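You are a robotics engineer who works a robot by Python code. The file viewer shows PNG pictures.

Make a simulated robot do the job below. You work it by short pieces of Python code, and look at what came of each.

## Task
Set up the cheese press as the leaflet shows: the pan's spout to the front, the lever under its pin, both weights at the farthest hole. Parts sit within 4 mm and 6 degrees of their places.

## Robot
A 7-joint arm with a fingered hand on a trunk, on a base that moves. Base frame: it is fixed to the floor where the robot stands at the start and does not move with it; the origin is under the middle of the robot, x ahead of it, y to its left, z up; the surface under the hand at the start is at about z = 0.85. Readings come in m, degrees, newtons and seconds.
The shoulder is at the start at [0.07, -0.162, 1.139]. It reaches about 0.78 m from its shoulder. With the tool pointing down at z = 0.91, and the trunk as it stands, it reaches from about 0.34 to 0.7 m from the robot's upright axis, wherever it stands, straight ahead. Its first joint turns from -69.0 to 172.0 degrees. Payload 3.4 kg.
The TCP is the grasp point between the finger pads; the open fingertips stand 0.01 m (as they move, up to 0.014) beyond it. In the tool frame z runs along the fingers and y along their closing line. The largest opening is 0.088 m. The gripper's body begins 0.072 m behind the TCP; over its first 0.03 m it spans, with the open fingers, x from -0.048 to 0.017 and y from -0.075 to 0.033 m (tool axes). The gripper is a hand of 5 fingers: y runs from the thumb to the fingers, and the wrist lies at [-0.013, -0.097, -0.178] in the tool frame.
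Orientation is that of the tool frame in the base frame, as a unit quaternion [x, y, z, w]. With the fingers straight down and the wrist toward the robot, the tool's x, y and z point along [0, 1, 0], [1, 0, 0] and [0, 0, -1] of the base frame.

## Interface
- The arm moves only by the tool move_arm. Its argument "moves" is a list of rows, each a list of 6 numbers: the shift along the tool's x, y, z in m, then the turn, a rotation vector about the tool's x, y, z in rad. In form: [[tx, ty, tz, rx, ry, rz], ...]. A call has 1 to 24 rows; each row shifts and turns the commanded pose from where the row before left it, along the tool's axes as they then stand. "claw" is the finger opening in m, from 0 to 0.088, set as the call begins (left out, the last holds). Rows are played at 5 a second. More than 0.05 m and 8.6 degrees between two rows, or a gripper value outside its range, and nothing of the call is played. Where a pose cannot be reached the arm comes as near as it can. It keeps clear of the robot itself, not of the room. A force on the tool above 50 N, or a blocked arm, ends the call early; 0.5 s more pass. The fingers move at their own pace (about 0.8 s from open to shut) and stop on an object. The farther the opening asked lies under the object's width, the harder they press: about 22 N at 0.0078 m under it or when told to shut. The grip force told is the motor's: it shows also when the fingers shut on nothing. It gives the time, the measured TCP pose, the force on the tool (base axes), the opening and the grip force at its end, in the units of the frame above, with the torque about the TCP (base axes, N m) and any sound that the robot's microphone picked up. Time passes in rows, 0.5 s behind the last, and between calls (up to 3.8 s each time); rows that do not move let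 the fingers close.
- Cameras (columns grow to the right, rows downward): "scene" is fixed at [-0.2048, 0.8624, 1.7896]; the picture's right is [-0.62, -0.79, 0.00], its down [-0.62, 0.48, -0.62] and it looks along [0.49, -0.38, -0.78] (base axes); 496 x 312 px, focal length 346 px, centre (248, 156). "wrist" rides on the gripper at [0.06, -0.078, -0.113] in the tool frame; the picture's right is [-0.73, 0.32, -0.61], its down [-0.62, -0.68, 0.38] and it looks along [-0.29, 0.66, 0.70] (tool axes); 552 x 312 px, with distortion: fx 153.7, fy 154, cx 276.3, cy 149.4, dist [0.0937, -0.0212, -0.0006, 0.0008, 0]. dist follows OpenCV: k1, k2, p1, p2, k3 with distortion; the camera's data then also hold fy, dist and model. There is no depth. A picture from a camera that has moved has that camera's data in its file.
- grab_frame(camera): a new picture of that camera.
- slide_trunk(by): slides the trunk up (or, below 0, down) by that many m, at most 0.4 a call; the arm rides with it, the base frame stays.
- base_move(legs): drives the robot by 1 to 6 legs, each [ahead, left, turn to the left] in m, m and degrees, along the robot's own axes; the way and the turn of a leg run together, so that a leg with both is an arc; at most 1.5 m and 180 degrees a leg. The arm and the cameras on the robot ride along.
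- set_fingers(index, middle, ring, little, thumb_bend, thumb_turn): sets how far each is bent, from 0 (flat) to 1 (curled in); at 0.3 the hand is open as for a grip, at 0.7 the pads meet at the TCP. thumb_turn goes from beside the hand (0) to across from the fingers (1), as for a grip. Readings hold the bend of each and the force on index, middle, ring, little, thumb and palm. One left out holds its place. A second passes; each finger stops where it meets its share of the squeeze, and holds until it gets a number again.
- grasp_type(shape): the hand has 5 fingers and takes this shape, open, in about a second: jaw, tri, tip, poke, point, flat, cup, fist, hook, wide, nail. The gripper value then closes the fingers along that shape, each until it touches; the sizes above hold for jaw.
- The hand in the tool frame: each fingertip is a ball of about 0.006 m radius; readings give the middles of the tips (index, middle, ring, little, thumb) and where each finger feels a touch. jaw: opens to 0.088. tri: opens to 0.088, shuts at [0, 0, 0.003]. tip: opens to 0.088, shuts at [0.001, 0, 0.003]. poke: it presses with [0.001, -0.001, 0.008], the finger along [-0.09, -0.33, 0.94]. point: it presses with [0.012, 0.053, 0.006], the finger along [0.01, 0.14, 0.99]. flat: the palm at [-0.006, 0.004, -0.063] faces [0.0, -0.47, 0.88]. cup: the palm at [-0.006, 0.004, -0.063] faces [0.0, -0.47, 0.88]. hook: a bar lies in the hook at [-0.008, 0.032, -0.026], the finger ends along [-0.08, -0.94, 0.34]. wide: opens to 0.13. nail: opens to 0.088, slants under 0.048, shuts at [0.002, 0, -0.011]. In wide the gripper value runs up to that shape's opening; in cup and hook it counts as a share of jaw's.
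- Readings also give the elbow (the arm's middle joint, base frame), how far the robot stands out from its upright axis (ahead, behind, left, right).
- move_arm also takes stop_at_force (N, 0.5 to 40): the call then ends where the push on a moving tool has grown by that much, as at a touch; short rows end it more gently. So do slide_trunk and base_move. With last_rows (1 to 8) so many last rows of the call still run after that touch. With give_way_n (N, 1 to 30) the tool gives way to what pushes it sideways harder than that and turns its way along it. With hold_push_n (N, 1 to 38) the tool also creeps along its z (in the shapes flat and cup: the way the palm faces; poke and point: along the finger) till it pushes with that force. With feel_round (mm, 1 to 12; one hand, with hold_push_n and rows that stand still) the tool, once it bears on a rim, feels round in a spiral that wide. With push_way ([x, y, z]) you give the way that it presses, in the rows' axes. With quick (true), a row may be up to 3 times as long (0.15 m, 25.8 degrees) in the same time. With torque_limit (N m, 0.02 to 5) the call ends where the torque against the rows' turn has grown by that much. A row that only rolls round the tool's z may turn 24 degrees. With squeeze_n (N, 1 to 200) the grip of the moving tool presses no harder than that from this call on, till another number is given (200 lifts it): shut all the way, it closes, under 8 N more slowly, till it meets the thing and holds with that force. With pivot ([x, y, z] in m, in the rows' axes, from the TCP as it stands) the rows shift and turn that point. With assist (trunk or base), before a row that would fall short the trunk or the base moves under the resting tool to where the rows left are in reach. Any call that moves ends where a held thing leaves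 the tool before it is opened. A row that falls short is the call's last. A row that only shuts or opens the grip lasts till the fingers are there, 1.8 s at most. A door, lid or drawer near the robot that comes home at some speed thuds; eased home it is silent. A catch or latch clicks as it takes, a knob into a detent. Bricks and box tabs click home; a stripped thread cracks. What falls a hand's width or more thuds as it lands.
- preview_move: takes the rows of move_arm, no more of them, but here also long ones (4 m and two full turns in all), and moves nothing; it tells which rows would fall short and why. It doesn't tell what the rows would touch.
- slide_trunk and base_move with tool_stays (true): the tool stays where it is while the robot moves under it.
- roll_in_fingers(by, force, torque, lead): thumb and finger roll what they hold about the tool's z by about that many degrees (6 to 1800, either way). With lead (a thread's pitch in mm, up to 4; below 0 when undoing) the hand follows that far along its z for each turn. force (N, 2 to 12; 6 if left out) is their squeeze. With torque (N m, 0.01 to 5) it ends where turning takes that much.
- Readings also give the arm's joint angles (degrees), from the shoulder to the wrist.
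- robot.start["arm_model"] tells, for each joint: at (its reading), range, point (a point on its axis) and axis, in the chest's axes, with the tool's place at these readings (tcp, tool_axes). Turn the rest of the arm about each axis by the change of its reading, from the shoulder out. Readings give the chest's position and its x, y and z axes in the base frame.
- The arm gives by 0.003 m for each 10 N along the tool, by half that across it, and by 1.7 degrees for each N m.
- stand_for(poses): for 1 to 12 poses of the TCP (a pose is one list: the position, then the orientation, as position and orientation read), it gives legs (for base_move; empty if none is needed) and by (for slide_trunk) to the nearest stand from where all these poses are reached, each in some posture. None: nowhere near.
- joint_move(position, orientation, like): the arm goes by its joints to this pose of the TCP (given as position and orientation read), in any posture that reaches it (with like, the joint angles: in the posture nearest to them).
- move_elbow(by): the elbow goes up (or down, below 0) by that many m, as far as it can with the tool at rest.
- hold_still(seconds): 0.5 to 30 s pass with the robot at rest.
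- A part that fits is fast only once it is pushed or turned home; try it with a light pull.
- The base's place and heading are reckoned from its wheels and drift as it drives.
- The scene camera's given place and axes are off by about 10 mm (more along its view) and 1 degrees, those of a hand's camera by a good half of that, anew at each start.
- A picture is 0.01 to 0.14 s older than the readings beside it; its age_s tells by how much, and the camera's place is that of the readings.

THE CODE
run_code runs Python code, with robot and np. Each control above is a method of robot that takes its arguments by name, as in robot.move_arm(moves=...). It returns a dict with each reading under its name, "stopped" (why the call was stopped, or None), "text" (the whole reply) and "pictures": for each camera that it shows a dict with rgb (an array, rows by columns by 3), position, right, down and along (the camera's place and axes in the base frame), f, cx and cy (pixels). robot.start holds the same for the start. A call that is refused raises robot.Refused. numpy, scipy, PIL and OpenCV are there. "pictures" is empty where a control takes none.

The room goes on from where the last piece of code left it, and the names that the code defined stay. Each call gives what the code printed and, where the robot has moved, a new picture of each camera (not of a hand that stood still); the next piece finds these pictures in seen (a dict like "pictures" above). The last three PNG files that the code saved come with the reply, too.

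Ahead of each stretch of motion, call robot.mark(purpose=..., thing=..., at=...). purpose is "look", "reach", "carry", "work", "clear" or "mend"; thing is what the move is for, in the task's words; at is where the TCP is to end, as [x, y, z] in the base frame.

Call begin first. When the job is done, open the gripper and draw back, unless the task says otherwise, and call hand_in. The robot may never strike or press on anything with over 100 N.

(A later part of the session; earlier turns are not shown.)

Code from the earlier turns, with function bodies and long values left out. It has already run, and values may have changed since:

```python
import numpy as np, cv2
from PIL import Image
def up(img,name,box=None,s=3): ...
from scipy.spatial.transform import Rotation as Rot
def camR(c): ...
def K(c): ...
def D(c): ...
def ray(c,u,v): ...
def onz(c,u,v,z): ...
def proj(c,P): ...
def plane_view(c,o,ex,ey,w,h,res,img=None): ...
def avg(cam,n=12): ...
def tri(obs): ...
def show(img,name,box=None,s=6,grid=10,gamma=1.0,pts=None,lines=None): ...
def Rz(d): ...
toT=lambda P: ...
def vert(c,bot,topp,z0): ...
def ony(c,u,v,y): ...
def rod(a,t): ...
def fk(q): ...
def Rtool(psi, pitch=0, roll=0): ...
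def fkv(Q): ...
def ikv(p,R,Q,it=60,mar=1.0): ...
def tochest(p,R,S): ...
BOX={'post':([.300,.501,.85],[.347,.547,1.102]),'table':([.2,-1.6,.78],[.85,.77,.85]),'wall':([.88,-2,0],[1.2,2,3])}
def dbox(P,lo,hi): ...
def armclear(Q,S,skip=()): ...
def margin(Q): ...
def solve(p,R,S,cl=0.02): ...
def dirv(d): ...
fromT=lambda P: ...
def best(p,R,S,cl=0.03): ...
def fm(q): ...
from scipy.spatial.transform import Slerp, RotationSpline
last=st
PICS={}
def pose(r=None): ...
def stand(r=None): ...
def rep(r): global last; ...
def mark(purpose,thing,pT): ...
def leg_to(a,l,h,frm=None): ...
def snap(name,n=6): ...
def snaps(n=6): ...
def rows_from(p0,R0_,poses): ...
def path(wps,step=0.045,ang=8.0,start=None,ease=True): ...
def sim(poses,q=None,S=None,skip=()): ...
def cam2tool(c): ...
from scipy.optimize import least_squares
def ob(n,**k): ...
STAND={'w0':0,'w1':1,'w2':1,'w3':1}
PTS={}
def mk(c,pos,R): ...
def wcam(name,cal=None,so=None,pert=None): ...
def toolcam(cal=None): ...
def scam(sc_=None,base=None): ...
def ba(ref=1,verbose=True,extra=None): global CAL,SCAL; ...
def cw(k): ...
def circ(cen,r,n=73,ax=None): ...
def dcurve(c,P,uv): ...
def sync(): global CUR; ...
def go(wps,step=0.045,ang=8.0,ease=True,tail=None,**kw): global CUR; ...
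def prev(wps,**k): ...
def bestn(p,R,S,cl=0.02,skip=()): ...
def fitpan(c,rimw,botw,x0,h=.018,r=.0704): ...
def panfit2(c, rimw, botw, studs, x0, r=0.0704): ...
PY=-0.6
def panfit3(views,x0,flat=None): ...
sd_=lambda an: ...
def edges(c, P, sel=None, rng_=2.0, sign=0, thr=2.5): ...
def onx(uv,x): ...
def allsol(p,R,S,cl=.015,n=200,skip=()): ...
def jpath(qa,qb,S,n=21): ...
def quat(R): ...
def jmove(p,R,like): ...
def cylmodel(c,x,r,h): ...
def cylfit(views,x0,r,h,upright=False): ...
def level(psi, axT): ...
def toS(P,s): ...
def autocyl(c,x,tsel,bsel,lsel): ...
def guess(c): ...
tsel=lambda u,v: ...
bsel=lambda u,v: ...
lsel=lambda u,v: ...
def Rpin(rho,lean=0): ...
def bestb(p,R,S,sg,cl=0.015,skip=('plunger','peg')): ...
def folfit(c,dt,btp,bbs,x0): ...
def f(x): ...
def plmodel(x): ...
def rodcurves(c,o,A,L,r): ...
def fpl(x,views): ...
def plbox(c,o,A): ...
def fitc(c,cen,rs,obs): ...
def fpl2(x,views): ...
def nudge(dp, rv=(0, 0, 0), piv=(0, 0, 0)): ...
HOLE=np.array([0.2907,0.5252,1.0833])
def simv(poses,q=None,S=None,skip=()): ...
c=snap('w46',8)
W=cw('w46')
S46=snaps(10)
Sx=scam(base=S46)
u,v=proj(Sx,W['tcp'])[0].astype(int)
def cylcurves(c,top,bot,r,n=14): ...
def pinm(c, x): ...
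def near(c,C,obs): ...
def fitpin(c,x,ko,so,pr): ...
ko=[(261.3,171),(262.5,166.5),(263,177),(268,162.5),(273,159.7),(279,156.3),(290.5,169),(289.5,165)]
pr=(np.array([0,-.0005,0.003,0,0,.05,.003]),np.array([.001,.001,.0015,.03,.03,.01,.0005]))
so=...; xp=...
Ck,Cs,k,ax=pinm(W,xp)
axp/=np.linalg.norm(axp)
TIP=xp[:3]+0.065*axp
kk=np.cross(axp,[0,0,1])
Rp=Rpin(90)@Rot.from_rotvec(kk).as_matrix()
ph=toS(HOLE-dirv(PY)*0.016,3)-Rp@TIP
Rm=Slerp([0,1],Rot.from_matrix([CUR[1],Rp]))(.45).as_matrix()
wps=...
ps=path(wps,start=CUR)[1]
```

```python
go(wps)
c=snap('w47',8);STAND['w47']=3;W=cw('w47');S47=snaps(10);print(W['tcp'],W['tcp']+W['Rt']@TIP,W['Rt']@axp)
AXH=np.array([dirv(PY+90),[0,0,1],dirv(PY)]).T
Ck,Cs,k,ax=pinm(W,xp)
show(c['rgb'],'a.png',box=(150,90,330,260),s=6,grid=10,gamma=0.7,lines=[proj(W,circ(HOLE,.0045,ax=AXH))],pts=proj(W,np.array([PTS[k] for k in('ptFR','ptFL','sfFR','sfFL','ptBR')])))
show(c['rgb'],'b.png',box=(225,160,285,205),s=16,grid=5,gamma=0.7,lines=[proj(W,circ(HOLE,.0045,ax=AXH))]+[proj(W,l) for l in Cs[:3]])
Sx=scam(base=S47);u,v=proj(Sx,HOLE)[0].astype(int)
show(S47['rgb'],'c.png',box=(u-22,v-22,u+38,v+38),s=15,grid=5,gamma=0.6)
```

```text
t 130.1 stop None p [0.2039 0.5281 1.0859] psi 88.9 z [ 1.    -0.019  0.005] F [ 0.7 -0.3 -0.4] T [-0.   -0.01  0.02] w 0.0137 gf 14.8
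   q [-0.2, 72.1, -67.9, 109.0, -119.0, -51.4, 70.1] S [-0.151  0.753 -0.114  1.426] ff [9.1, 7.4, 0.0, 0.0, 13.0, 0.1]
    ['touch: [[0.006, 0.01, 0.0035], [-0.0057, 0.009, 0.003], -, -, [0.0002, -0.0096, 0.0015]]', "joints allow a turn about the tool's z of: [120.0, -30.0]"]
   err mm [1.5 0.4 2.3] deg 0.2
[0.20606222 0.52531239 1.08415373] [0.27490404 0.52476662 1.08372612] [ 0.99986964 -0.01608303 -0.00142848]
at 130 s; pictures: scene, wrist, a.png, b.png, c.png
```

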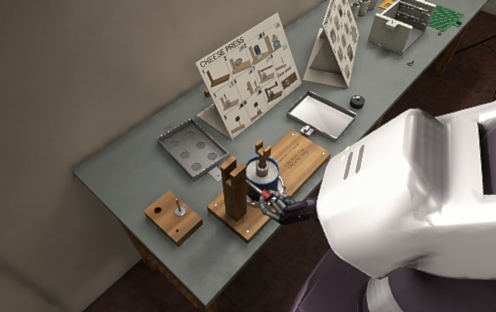

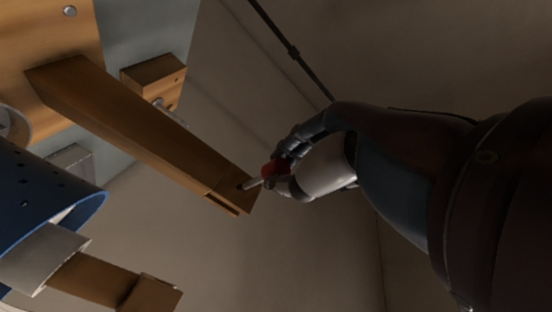

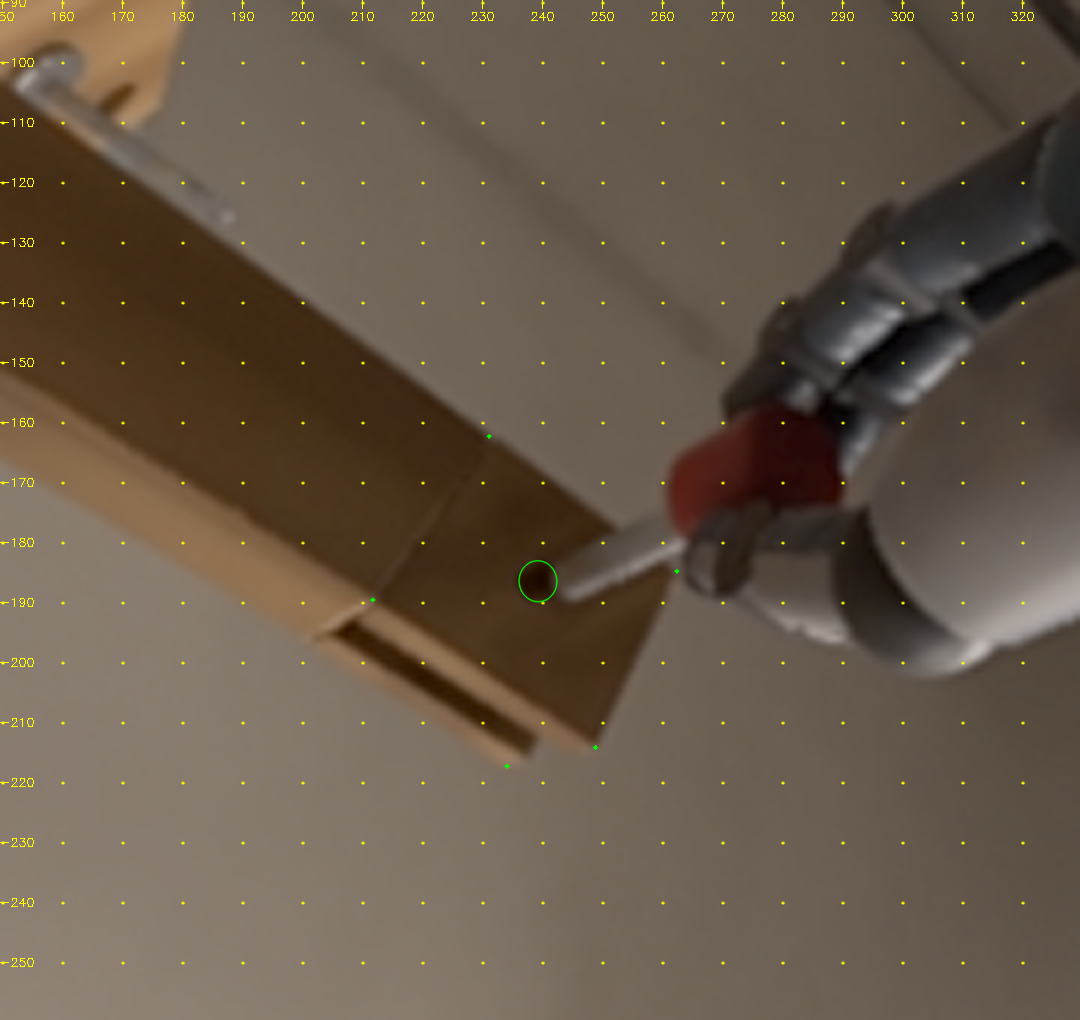

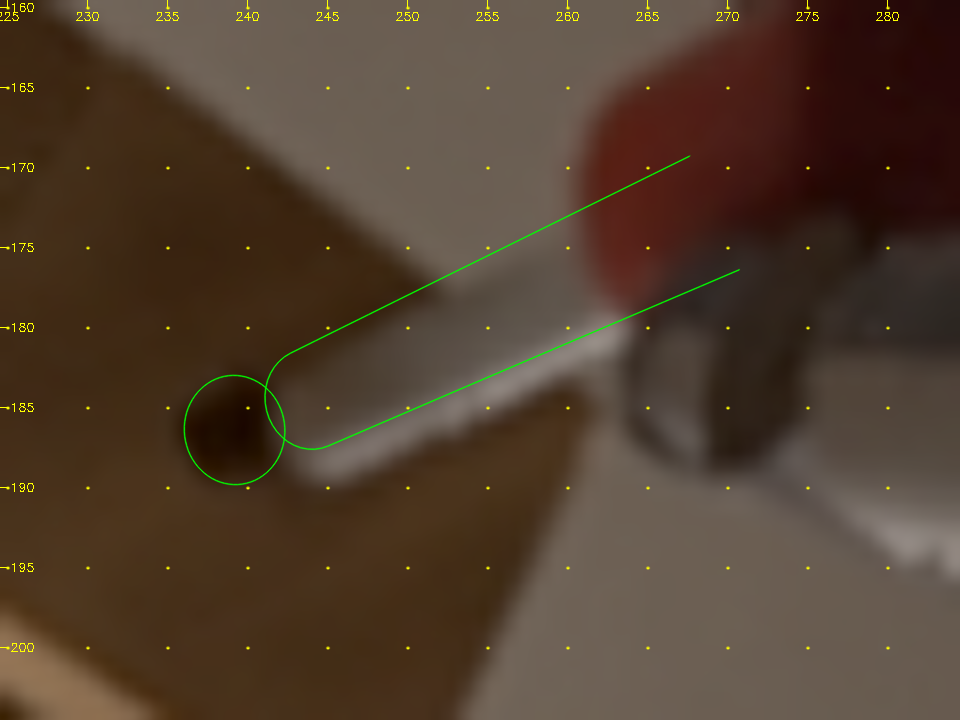

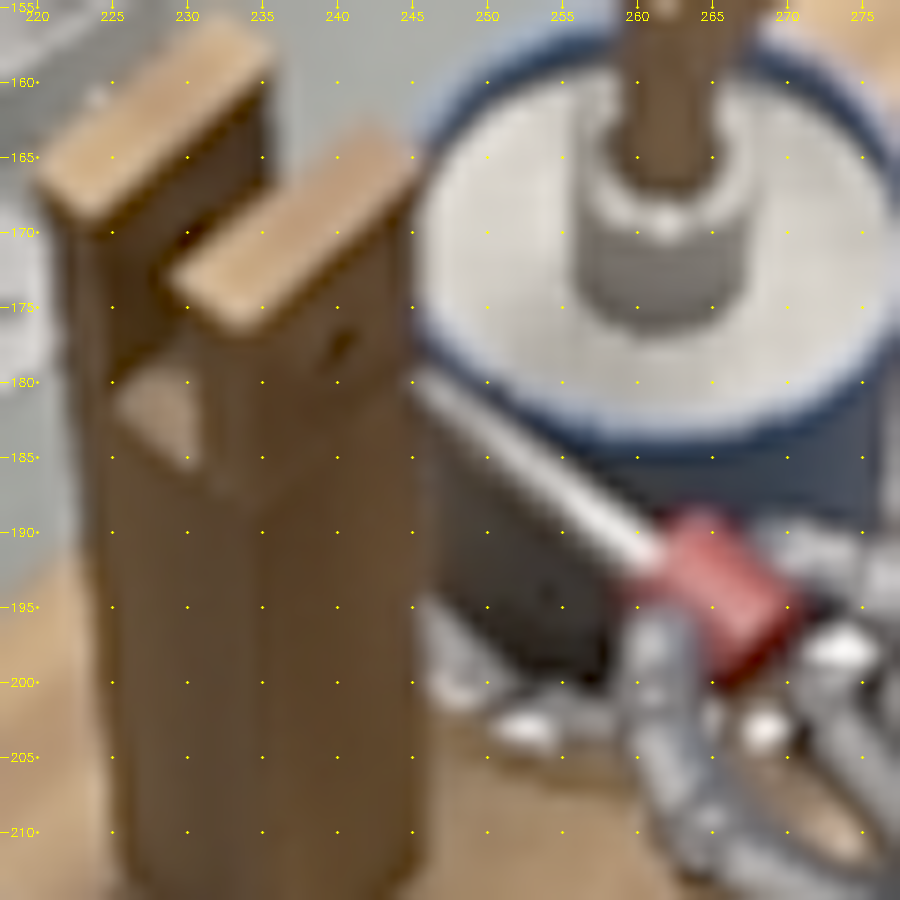

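```python
print(proj(Sx,[HOLE,PTS['ptFR'],PTS['ptFL'],PTS['ptBR']]).round(2))
g=Sx['f32'].mean(2);sub=g[175:181,238:243];wgt=np.clip(np.median(sub)-sub-3,0,None);vv,uu=np.mgrid[175:181,238:243];hs=np.array([(wgt*uu).sum(),(wgt*vv).sum()])/wgt.sum();print('scene hole',hs)
Sx2=dict(Sx);dd=hs-proj(Sx,HOLE)[0];Sx2['cx']+=dd[0];Sx2['cy']+=dd[1];print(dd)
def fitpin2(W,Sx2,x,ko,so,sko,sso,pr):
    Sx2['tcp'],Sx2['Rt']=W['tcp'],W['Rt']
    def f(x):
        Ck,Cs,k,ax=pinm(W,x);Ck2,Cs2,k,ax=pinm(Sx2,x)
        return np.r_[near(W,Ck,ko)/.5,near(W,Cs[:3],so)/.3,near(Sx2,Ck2,sko)/.6,near(Sx2,Cs2[:3],sso)/.4,(x-pr[0])/pr[1]]
    o=least_squares(f,x,x_scale=pr[1],loss='soft_l1');x=o.x
    Ck,Cs,k,ax=pinm(W,x);tip=k+(.011+x[5])*ax
    print(x.round(4),np.degrees(x[3:5]).round(1),o.fun.std().round(2),'tip-hole',((tip-HOLE)*1000).round(1),'axis',np.degrees(ax-dirv(PY)).round(1));return x
ko=[(260.8,171),(262,166.3),(262.5,177),(267,162.7),(272,160.3),(278,157.3),(290,170),(289,165.5)]
so=[(241.7,186),(243,189.3),(243.3,182.8),(248,180.3),(252,178.3),(250,187.8),(257,184.5)]
sko=[(264,188.3),(267.5,191),(270.8,194.5),(266,200),(259.3,193.8)]
sso=[(245,179.3),(250,182),(256,186.3),(250,185.2),(256,189.8)]
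pr=(np.array([0,.0005,0.004,0,0,.054,.0038]),np.array([.0015,.0015,.0015,.05,.05,.005,.0003]))
x=fitpin2(W,Sx2,xp,ko,so,sko,sso,pr)
for it in range(2):
    Ck,Cs,k,ax=pinm(W,x);Ck2,Cs2,k,ax=pinm(Sx2,x)
    so=edges(W,Cs[0],range(8,13),1.)+edges(W,Cs[1],range(4,13),1.)+edges(W,Cs[2],range(3,18,3),1.)
    sso=edges(Sx2,Cs2[0],range(2,13),.9)+edges(Sx2,Cs2[1],range(2,13),.9)+edges(Sx2,Cs2[2],range(7,14,3),1.)
    x=fitpin2(W,Sx2,x,ko,so,sko,sso,pr)
Ck,Cs,k,ax=pinm(W,x);Ck2,Cs2,k,ax=pinm(Sx2,x)
show(W['rgb'],'b.png',box=(230,150,300,200),s=14,grid=0,gamma=0.7,lines=[proj(W,circ(HOLE,.0045,ax=AXH))]+[proj(W,l) for l in Ck+Cs[:3]],pts=so)
show(S47['rgb'],'c.png',box=(233,170,277,205),s=22,grid=0,gamma=0.6,lines=[proj(Sx2,circ(HOLE,.0045,ax=AXH))]+[proj(Sx2,l) for l in Ck2+Cs2[:3]],pts=sso)
```

```text
[[240.27 177.64]
 [246.14 165.17]
 [233.48 176.11]
 [232.58 155.26]]
scene hole [240.12914485 177.77748691]
[-0.13781956  0.14165121]
[ 0.0007 -0.0007  0.004  -0.0215 -0.0005  0.0544  0.0044] [-1.2 -0. ] 0.98 tip-hole [-15.3  -2.3   1.9] axis [-0.  -0.8  1.4]
[ 0.0007 -0.0005  0.004  -0.0169 -0.003   0.0539  0.0043] [-1.  -0.2] 0.77 tip-hole [-15.7  -2.3   1.5] axis [-0.  -1.   1.2]
[ 0.0007 -0.0006  0.004  -0.0183 -0.002   0.0542  0.0043] [-1.  -0.1] 0.78 tip-hole [-15.5  -2.3   1.6] axis [-0.  -0.9  1.3]
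at 130 s; pictures: b.png, c.png
```

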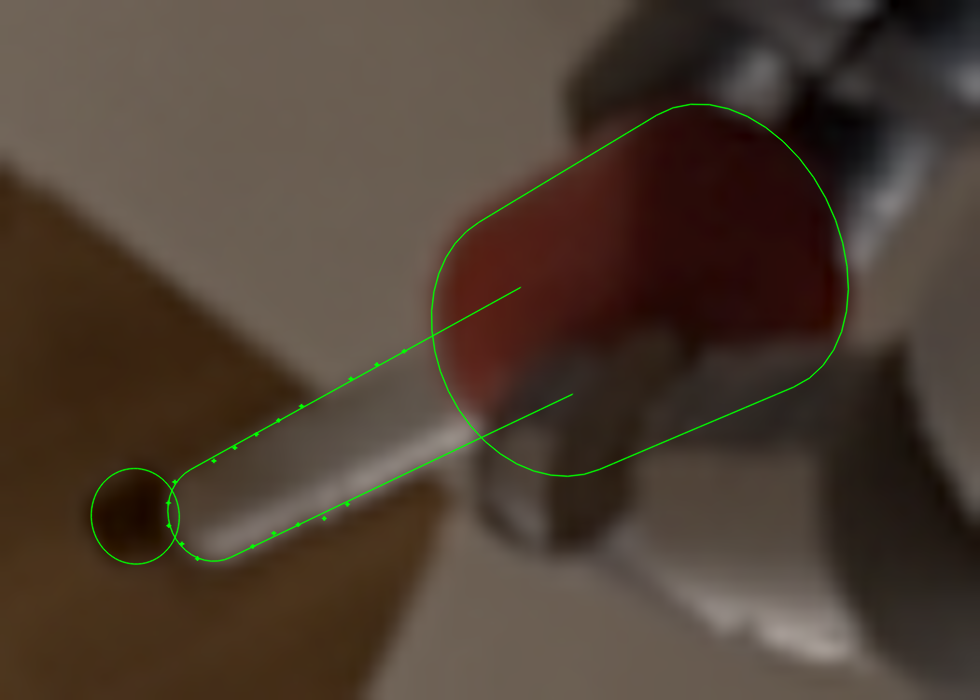

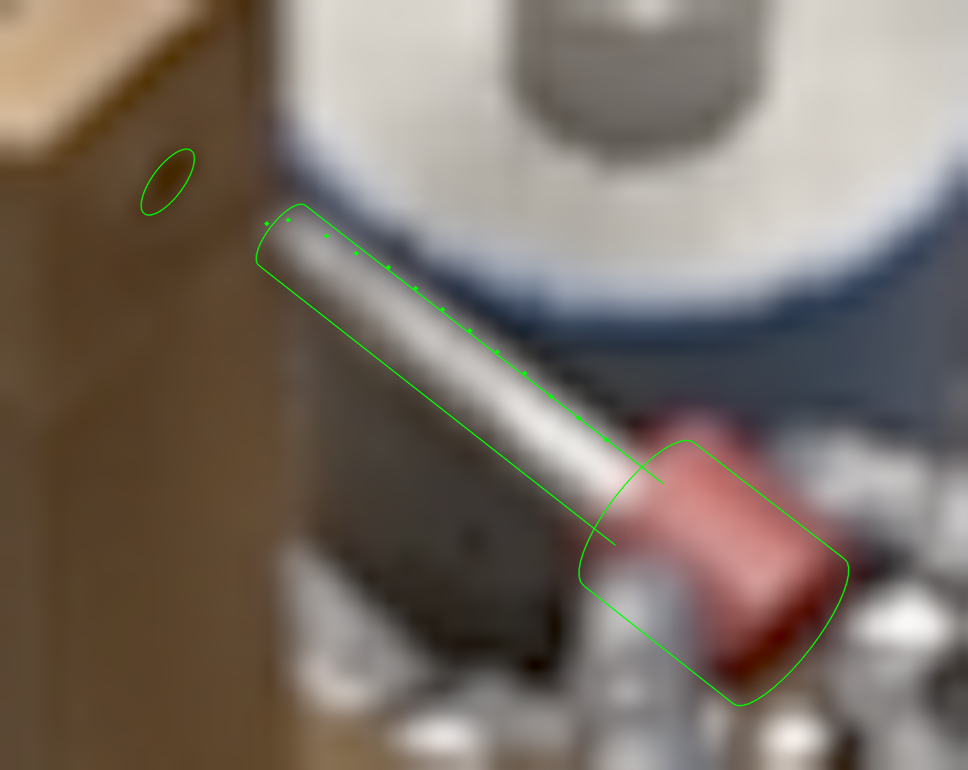

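```python
xp=x.copy();axp=np.array([x[3],x[4],1]);axp/=np.linalg.norm(axp);TIP=x[:3]+(.011+x[5])*axp
go([nudge([0.0125,0.0023,-0.0017],(0,1.3,0.9),TIP)],step=0.005,ease=False,stop_at_force=2.5)
c=snap('w48',8);STAND['w48']=3;W=cw('w48');S48=snaps(10);print(((W['tcp']+W['Rt']@TIP-HOLE)*1000).round(1),np.degrees(W['Rt']@axp-dirv(PY)).round(1))
Ck,Cs,k,ax=pinm(W,xp)
show(c['rgb'],'a.png',box=(230,170,265,200),s=26,grid=5,gamma=0.55)
show(c['rgb'],'b.png',box=(230,150,300,200),s=14,grid=0,gamma=0.7,lines=[proj(W,circ(HOLE,.0045,ax=AXH))]+[proj(W,l) for l in Ck+Cs[:3]])
Sx2.update(tcp=W['tcp'],Rt=W['Rt']);Ck2,Cs2,k,ax=pinm(Sx2,xp)
show(S48['rgb'],'c.png',box=(230,168,274,203),s=22,grid=0,gamma=0.6,lines=[proj(Sx2,l) for l in Ck2+Cs2[:2]])
```

```text
t 131.3 stop None p [0.2169 0.5293 1.084 ] psi 90.0 z [ 1.    -0.    -0.016] F [-1.2  0.  -0.2] T [-0.02  0.   -0.01] w 0.0137 gf 14.4
   q [2.2, 71.9, -67.6, 108.3, -119.5, -48.2, 73.1] S [-0.151  0.753 -0.114  1.426] ff [9.1, 7.4, 0.1, 0.0, 13.0, 0.1]
    ['touch: [[0.0057, 0.0102, 0.0042], [-0.005, 0.0083, 0.0033], -, -, [0.0008, -0.0104, 0.0026]]', "joints allow a turn about the tool's z of: [120.0, -30.0]"]
   err mm [2.1 0.4 0.5] deg 0.2
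[-1.3  0.1 -1.9] [0.  0.1 0. ]
at 131 s; pictures: scene, wrist, a.png, b.png, c.png
```

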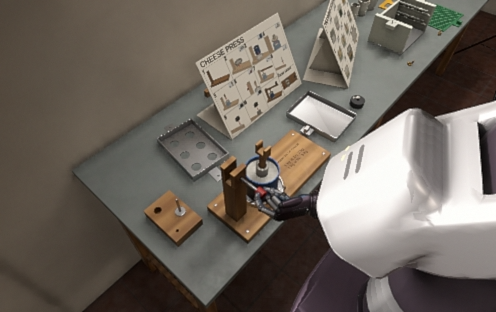

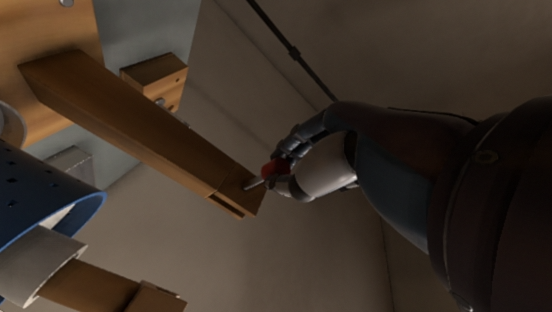

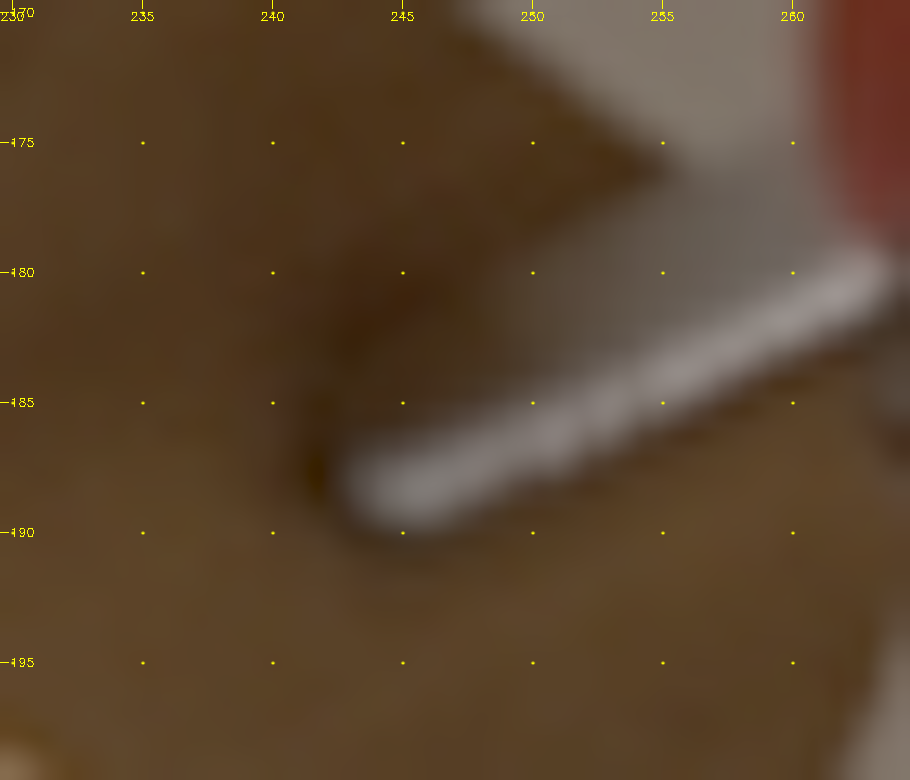

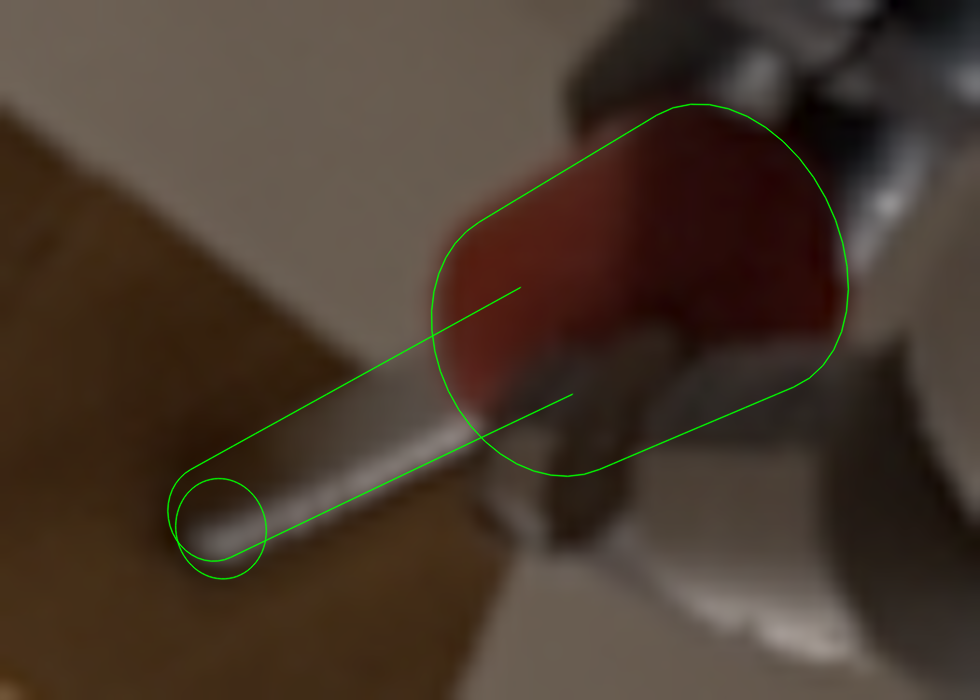

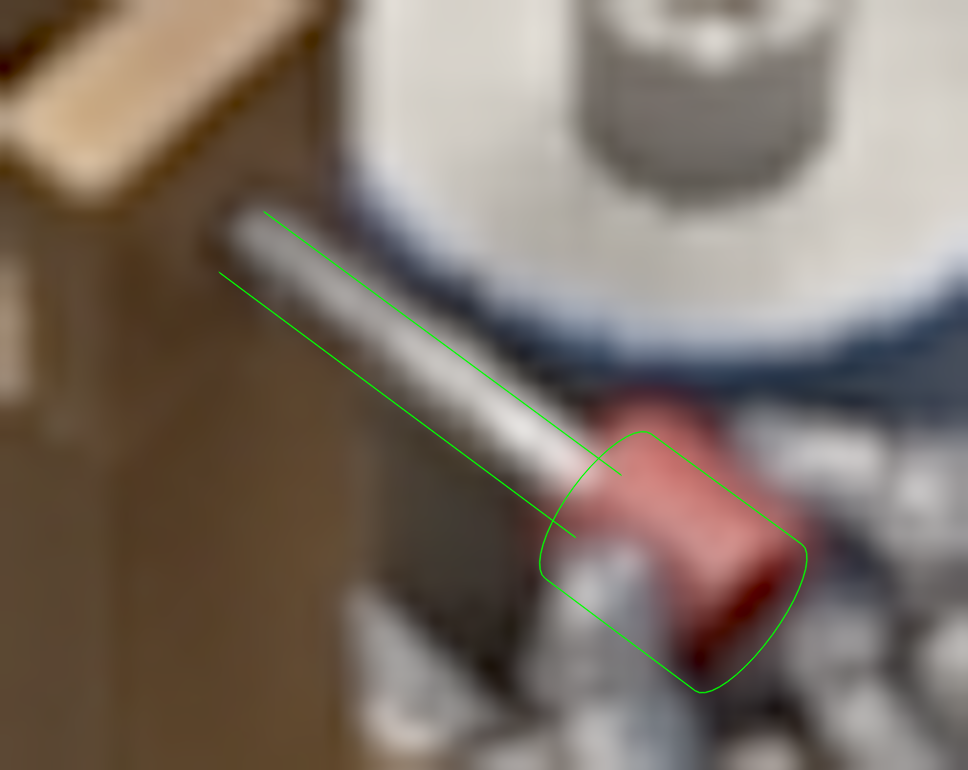

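```python
def postedges():
    P=PTS;n=12
    return [np.linspace(P['ptFR'],P['ptFL'],n),np.linspace(P['pFL']*.5+P['ptFL']*.5,P['ptFL'],n),np.linspace(P['pBR']*.5+P['ptBR']*.5,P['ptBR'],n),np.linspace(P['pFR']*.5+P['ptFR']*.5,P['ptFR'],n),np.linspace(P['ptFR'],P['ptBR'],n),np.linspace(P['pFL'],P['pFL']*.5+P['ptFL']*.5,n),np.linspace(P['pFL'],P['pFR'],n)]
SEL=[range(1,7),range(0,9),range(1,11),range(1,11),[1,2,9,10],range(1,11),range(1,11)]
def postfit(c):
    E=postedges();obs=[edges(c,e,s,2.0) for e,s in zip(E,SEL)]
    f=lambda d:np.concatenate([dcurve(c,e+d,o) for e,o in zip(E,obs) if o])
    o=least_squares(f,np.zeros(3),x_scale=.001,loss='soft_l1');print((o.x*1000).round(2),o.fun.std().round(2),[len(q) for q in obs],proj(c,HOLE+o.x).round(2));return o.x
d47=postfit(cw('w47'));d48=postfit(cw('w48'))
print('tip-hole',((W['tcp']+W['Rt']@TIP-HOLE-(d48-d47))*1000).round(1))
```

```text
[-0.82 -0.47 -0.49] 0.36 [6, 9, 5, 10, 1, 10, 10] [[239.   186.32]]
[ 1.03  0.36 -1.26] 0.46 [6, 9, 5, 10, 1, 9, 7] [[244.32 186.62]]
tip-hole [-3.1 -0.7 -1.1]
at 131 s; pictures: none, as the robot has not moved
```

```python
mark('work','red pin',toS(HOLE-dirv(PY)*0.015,3))
d=dirv(PY)
go([nudge([0.002,0.0006,0.0009]),nudge(d*0.010+[0,0.0006,0.0009]),nudge(d*0.060+[0,0.0006,0.0009])],step=0.005,ease=False,stop_at_force=3)
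c=snap('w49',8);STAND['w49']=3;W=cw('w49');S49=snaps(10);print(((W['tcp']+W['Rt']@TIP-HOLE)*1000).round(1),np.degrees(W['Rt']@axp-dirv(PY)).round(1))
Ck,Cs,k,ax=pinm(W,xp)
show(c['rgb'],'b.png',box=(220,140,310,220),s=11,grid=10,gamma=0.6)
show(S49['rgb'],'c.png',box=(215,150,274,203),s=16,grid=0,gamma=0.6)
```

```text
t 134.6 stop stopped in row 13: the force on the tool changed by as much as was asked; the commanded pose now lies on the row's line, as far along as the tool got p [0.2726 0.5298 1.0849] psi 90.0 z [ 1.    -0.    -0.016] F [-2.  -1.8 -2.1] T [0.03 0.   0.  ] w 0.0133 gf 15.2
   q [10.2, 67.9, -66.0, 102.8, -121.1, -41.2, 80.0] S [-0.152  0.752 -0.113  1.427] ff [9.1, 7.3, 0.0, 0.0, 14.2, 0.0]
    ['touch: [[0.0053, 0.0087, 0.0035], [-0.0037, 0.0084, 0.0042], -, -, [0.0009, -0.0107, 0.0031]]', "joints allow a turn about the tool's z of: [130.0, -20.0]", "stopped in row 13: the force on the tool changed by as much as was asked; the commanded pose now lies on the row's line, as far along as the tool got"]
   err mm [-2.2  0.9  0.5] deg 0.2
[53.6  0.2  0.2] [0.  0.1 0. ]
at 135 s; pictures: scene, wrist, b.png, c.png
```

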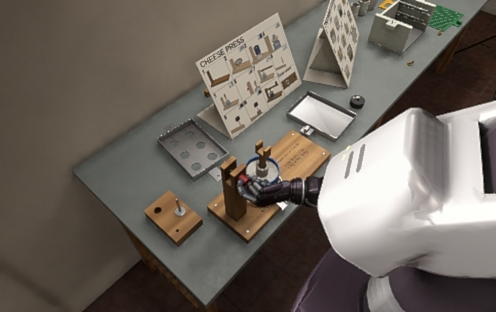

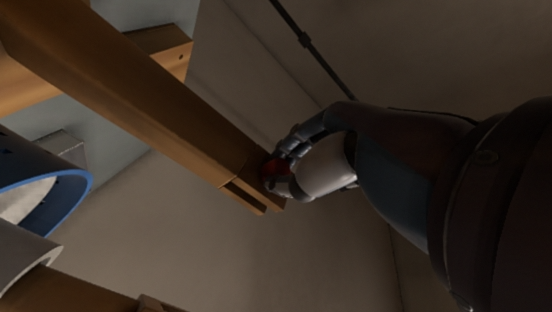

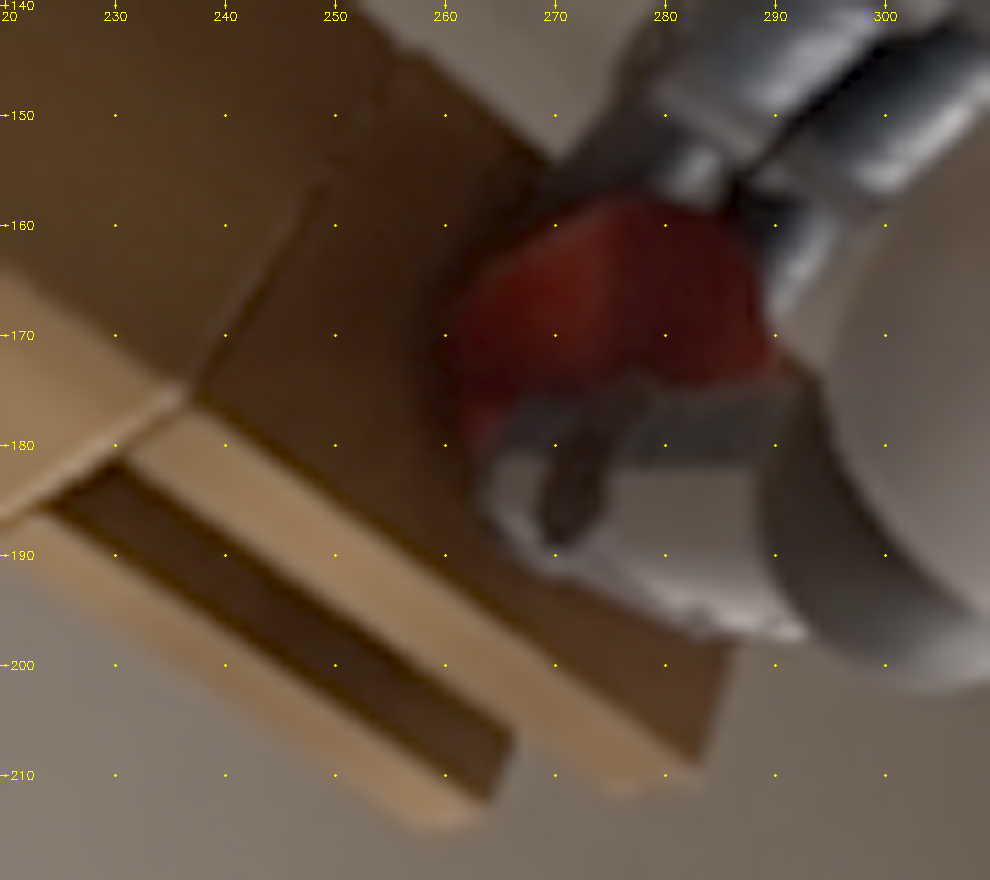

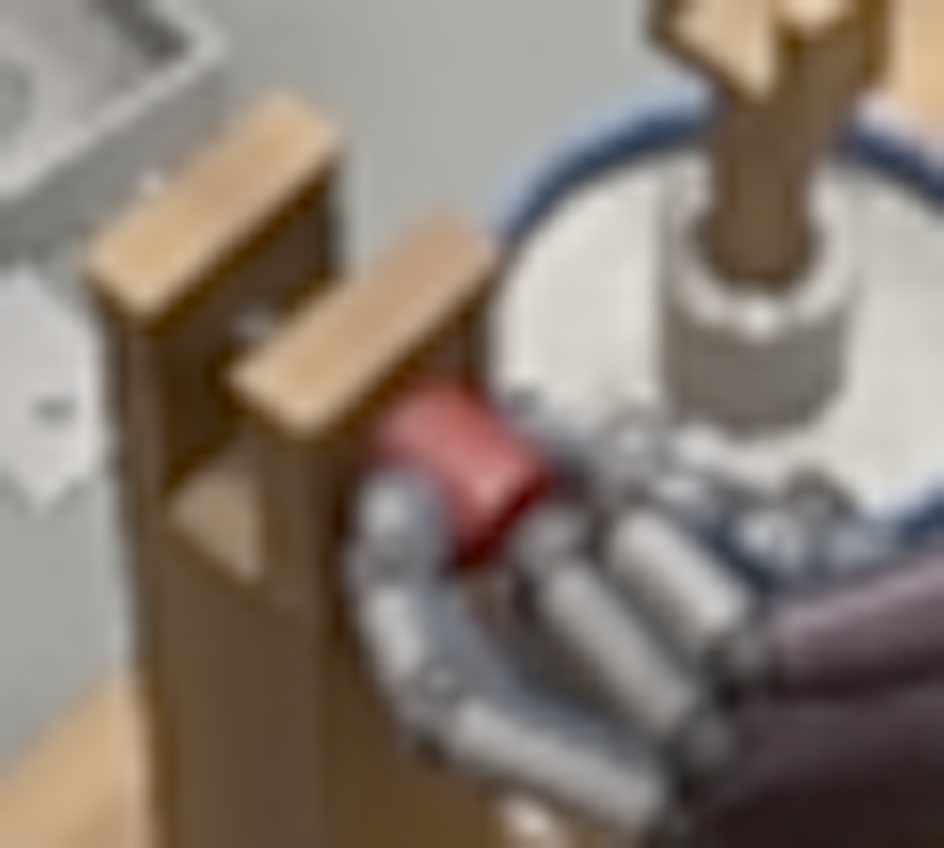

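```python
for k in PICS:
    c=PICS[k]
    if 'tcp' in c: print(k,STAND.get(k),np.array(c['position']).round(2),np.array(c['along']).round(2),end=' | ')
print();print({k:v for k,v in BOX.items()});print(last['stands out'],last['trunk travel left (down, up)'])
print(robot.start['arm_model'])
show(S49['rgb'],'c.png',box=(180,0,496,170),s=4,grid=20,gamma=0.9)
show(PICS['w10']['rgb'],'a.png',s=2,grid=20,gamma=.8)
```

```text
w0 0 [0.46 0.08 1.25] [ 0.6 -0.4 -0.7] | w1 1 [0.25 0.98 1.41] [ 0.71  0.07 -0.7 ] | w2 1 [0.44 0.83 1.23] [ 0.58 -0.42 -0.7 ] | w3 1 [0.56 0.78 1.05] [ 0.42 -0.58 -0.69] | w4 1 [0.57 0.77 0.98] [ 0.47 -0.55 -0.69] | w5 1 [0.45 0.59 1.01] [ 0.71  0.14 -0.69] | w6 1 [0.45 0.58 0.98] [ 0.7   0.15 -0.7 ] | w7 1 [0.45 0.58 1.03] [ 0.7   0.15 -0.7 ] | w8 1 [0.46 0.57 1.05] [ 0.7   0.16 -0.7 ] | w9 1 [0.46 0.58 1.18] [ 0.7   0.15 -0.7 ] | w10 1 [0.49 0.57 1.11] [-0.1  -0.71 -0.7 ] | w11 1 [0.49 0.43 1.09] [-0.7  -0.16 -0.69] | w12 1 [0.48 0.44 1.03] [-0.7  -0.15 -0.69] | w13 1 [0.48 0.43 1.01] [-0.71 -0.14 -0.69] | w14 1 [0.48 0.43 1.08] [-0.71 -0.14 -0.69] | w15 1 [0.44 0.43 1.15] [-0.11 -0.71 -0.7 ] | w16 2 [ 0.15 -0.13  1.15] [-0.44 -0.57 -0.69] | w17 2 [ 0.23 -0.18  1.14] [ 0.26 -0.67 -0.7 ] | w18 2 [ 0.17 -0.15  1.05] [ 0.59 -0.69 -0.42] | w19 2 [ 0.17 -0.15  1.06] [ 0.6  -0.68 -0.43] | w20 2 [ 0.17 -0.15  1.01] [ 0.6  -0.68 -0.42] | w21 2 [ 0.17 -0.15  1.01] [ 0.6  -0.68 -0.43] | w22 2 [ 0.17 -0.15  1.05] [ 0.6  -0.68 -0.42] | w23 2 [0.13 0.24 1.09] [ 0.88  0.27 -0.39] | w24 2 [0.15 0.34 1.06] [ 0.84  0.42 -0.35] | w25 2 [0.14 0.35 1.03] [ 0.84  0.42 -0.35] | w26 2 [0.13 0.37 1.13] [ 0.83  0.23 -0.5 ] | w27 3 [0.11 0.75 1.11] [ 0.84 -0.23 -0.5 ] | w28 3 [0.22 0.76 1.05] [ 0.66 -0.29 -0.69] | w29 3 [0.22 0.75 1.  ] [ 0.66 -0.29 -0.69] | w30 3 [0.24 0.49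 1.15] [ 0.6  -0.41 -0.69] | w31 3 [0.25 0.48 1.13] [ 0.6  -0.4  -0.69] | w32 3 [0.24 0.48 1.11] [ 0.6  -0.4  -0.69] | w33 3 [0.25 0.48 1.18] [ 0.61 -0.38 -0.69] | w34 3 [0.42 0.74 1.12] [ 0.66 -0.29 -0.69] | w35 3 [0.41 0.74 1.07] [ 0.65 -0.3  -0.7 ] | w36 3 [0.41 0.74 1.07] [ 0.65 -0.3  -0.7 ] | w37 3 [0.39 0.62 1.24] [ 0.68 -0.32 -0.66] | w38 3 [0.39 0.62 1.24] [ 0.68 -0.32 -0.66] | w39 3 [0.24 0.48 1.23] [ 0.62 -0.35 -0.7 ] | w40 3 [0.24 0.47 1.22] [ 0.62 -0.33 -0.71] | w41 3 [0.24 0.48 1.19] [ 0.62 -0.33 -0.71] | w42 3 [0.24 0.47 1.23] [ 0.62 -0.33 -0.71] | w43 3 [0.31 0.73 1.09] [ 0.7  -0.17 -0.69] | w44 3 [0.31 0.73 1.04] [ 0.7  -0.17 -0.69] | w45 3 [0.31 0.73 1.04] [ 0.7  -0.17 -0.69] | w46 3 [0.31 0.73 1.12] [ 0.7  -0.17 -0.69] | w47 3 [0.09 0.45 1.02] [0.71 0.64 0.29] | w48 3 [0.1  0.45 1.03] [0.7  0.66 0.28] | w49 3 [0.16 0.45 1.03] [0.7  0.66 0.28] | 
{'post': ([0.286, 0.503, 0.85], [0.336, 0.551, 1.114]), 'table': ([0.2, -1.6, 0.78], [0.85, 0.77, 0.85]), 'wall': ([0.88, -2, 0], [1.2, 2, 3]), 'leaf0': ([0.549, -0.111, 0.85], [0.735, 0.309, 0.8825]), 'leaf1': ([0.567625, -0.111, 0.85], [0.730625, 0.309, 0.915]), 'leaf2': ([0.58625, -0.111, 0.85], [0.72625, 0.309, 0.9475]), 'leaf3': ([0.604875, -0.111, 0.85], [0.7218749999999999, 0.309, 0.98]), 'leaf4': ([0.6235, -0.111, 0.85], [0.7175, 0.309, 1.0125]), 'leaf5': ([0.6421250000000001, -0.111, 0.85], [0.713125, 0.309, 1.045]), 'leaf6': ([0.6607500000000001, -0.111, 0.85], [0.70875, 0.309, 1.0775]), 'leaf7': ([0.6793750000000001, -0.111, 0.85], [0.704375, 0.309, 1.1099999999999999]), 'pole': ([0.35, 1.12, 0], [0.4, 1.18, 2]), 'peg': ([0.438, 0.626, 0.85], [0.448, 0.636, 0.954])}
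[0.436, 0.261, 0.261, 0.51] [-0.912, 0.028]
{'at': [123.29, 4.64, -98.57, 83.6, -92.72, 80.78, -100.53], 'range': [[-66.0, 170.0], [-23.0, 147.0], [-147.0, 147.0], [2.0, 144.0], [-164.0, 164.0], [-81.0, 81.0], [-172.0, 172.0]], 'point': [[0.069, -0.0944, 0.0001], [0.069, -0.161, 0.0002], [0.1461, -0.1684, 0.0509], [0.3304, -0.1577, 0.1671], [0.3737, -0.0821, 0.1812], [0.4164, 0.0902, 0.1778], [0.4495, 0.0902, 0.1339]], 'axis': [[0.0, -1.0, 0.0006], [0.5496, -0.0005, -0.8354], [0.8327, -0.0805, 0.5479], [-0.5334, 0.1491, 0.8326], [0.2406, 0.9704, -0.0197], [-0.7847, 0.1825, -0.5924], [0.6025, -0.0005, -0.7981]], 'slides': [False, False, False, False, False, False, False], 'tcp': [0.5134, 0.1027, 0.0], 'tool_axes': [[0.0001, 1.0, -0.0005], [1.0, -0.0001, 0.0009], [0.0009, -0.0005, -1.0]]}
at 135 s; pictures: c.png, a.png
```

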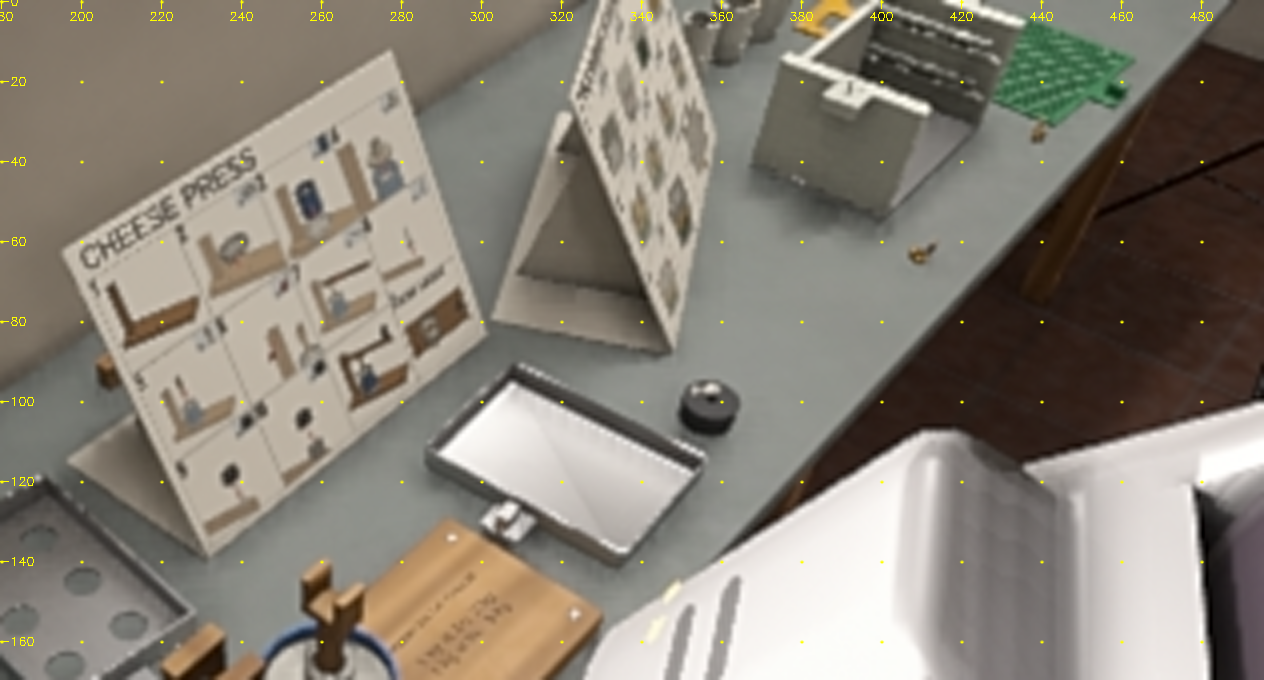

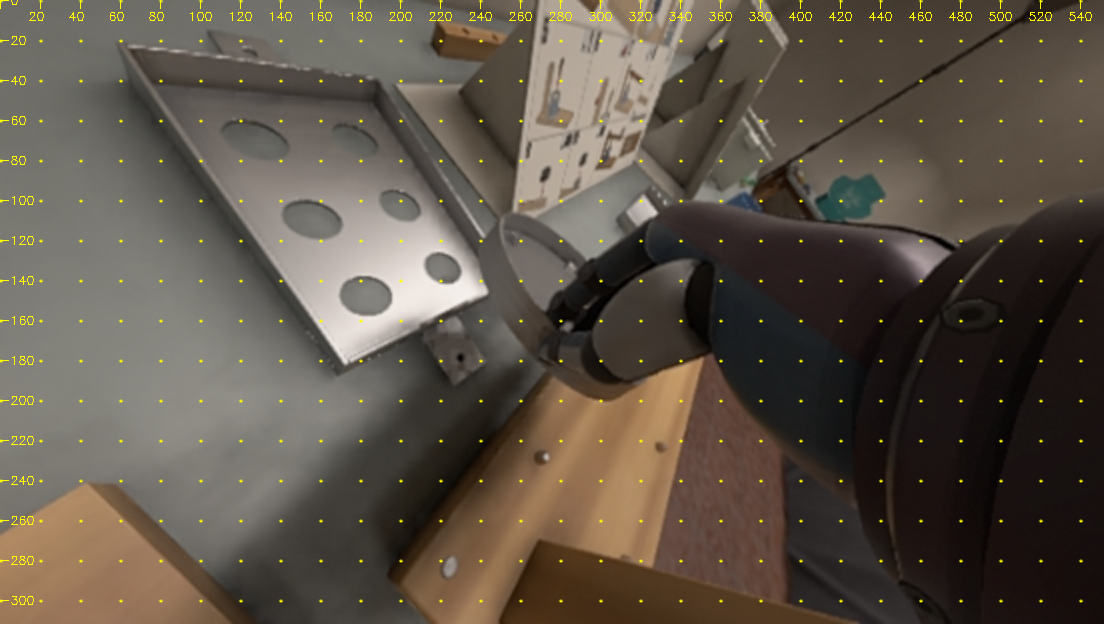

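```python
def mosaic(keys,name,box=None,s=2,gamma=.8,cols=2):
    ims=[]
    for k in keys:
        show(PICS[k]['rgb'],'t.png',box=box,s=s,grid=40,gamma=gamma);a=np.array(Image.open('t.png'));cv2.putText(a,k,(30,60),0,1,(0,255,0),2);ims.append(a)
    while len(ims)%cols: ims.append(np.zeros_like(ims[0]))
    Image.fromarray(np.vstack([np.hstack(ims[i:i+cols]) for i in range(0,len(ims),cols)])).save(name)
mosaic(['w17','w18'],'a.png',cols=1,s=2)
mosaic(['w2','w3','w9','w0'],'b.png',cols=2,s=1.6)
show(PICS['w0']['rgb'],'c.png',s=3,grid=20,gamma=.8)
```

```text
at 135 s; pictures: t.png, b.png, c.png
```

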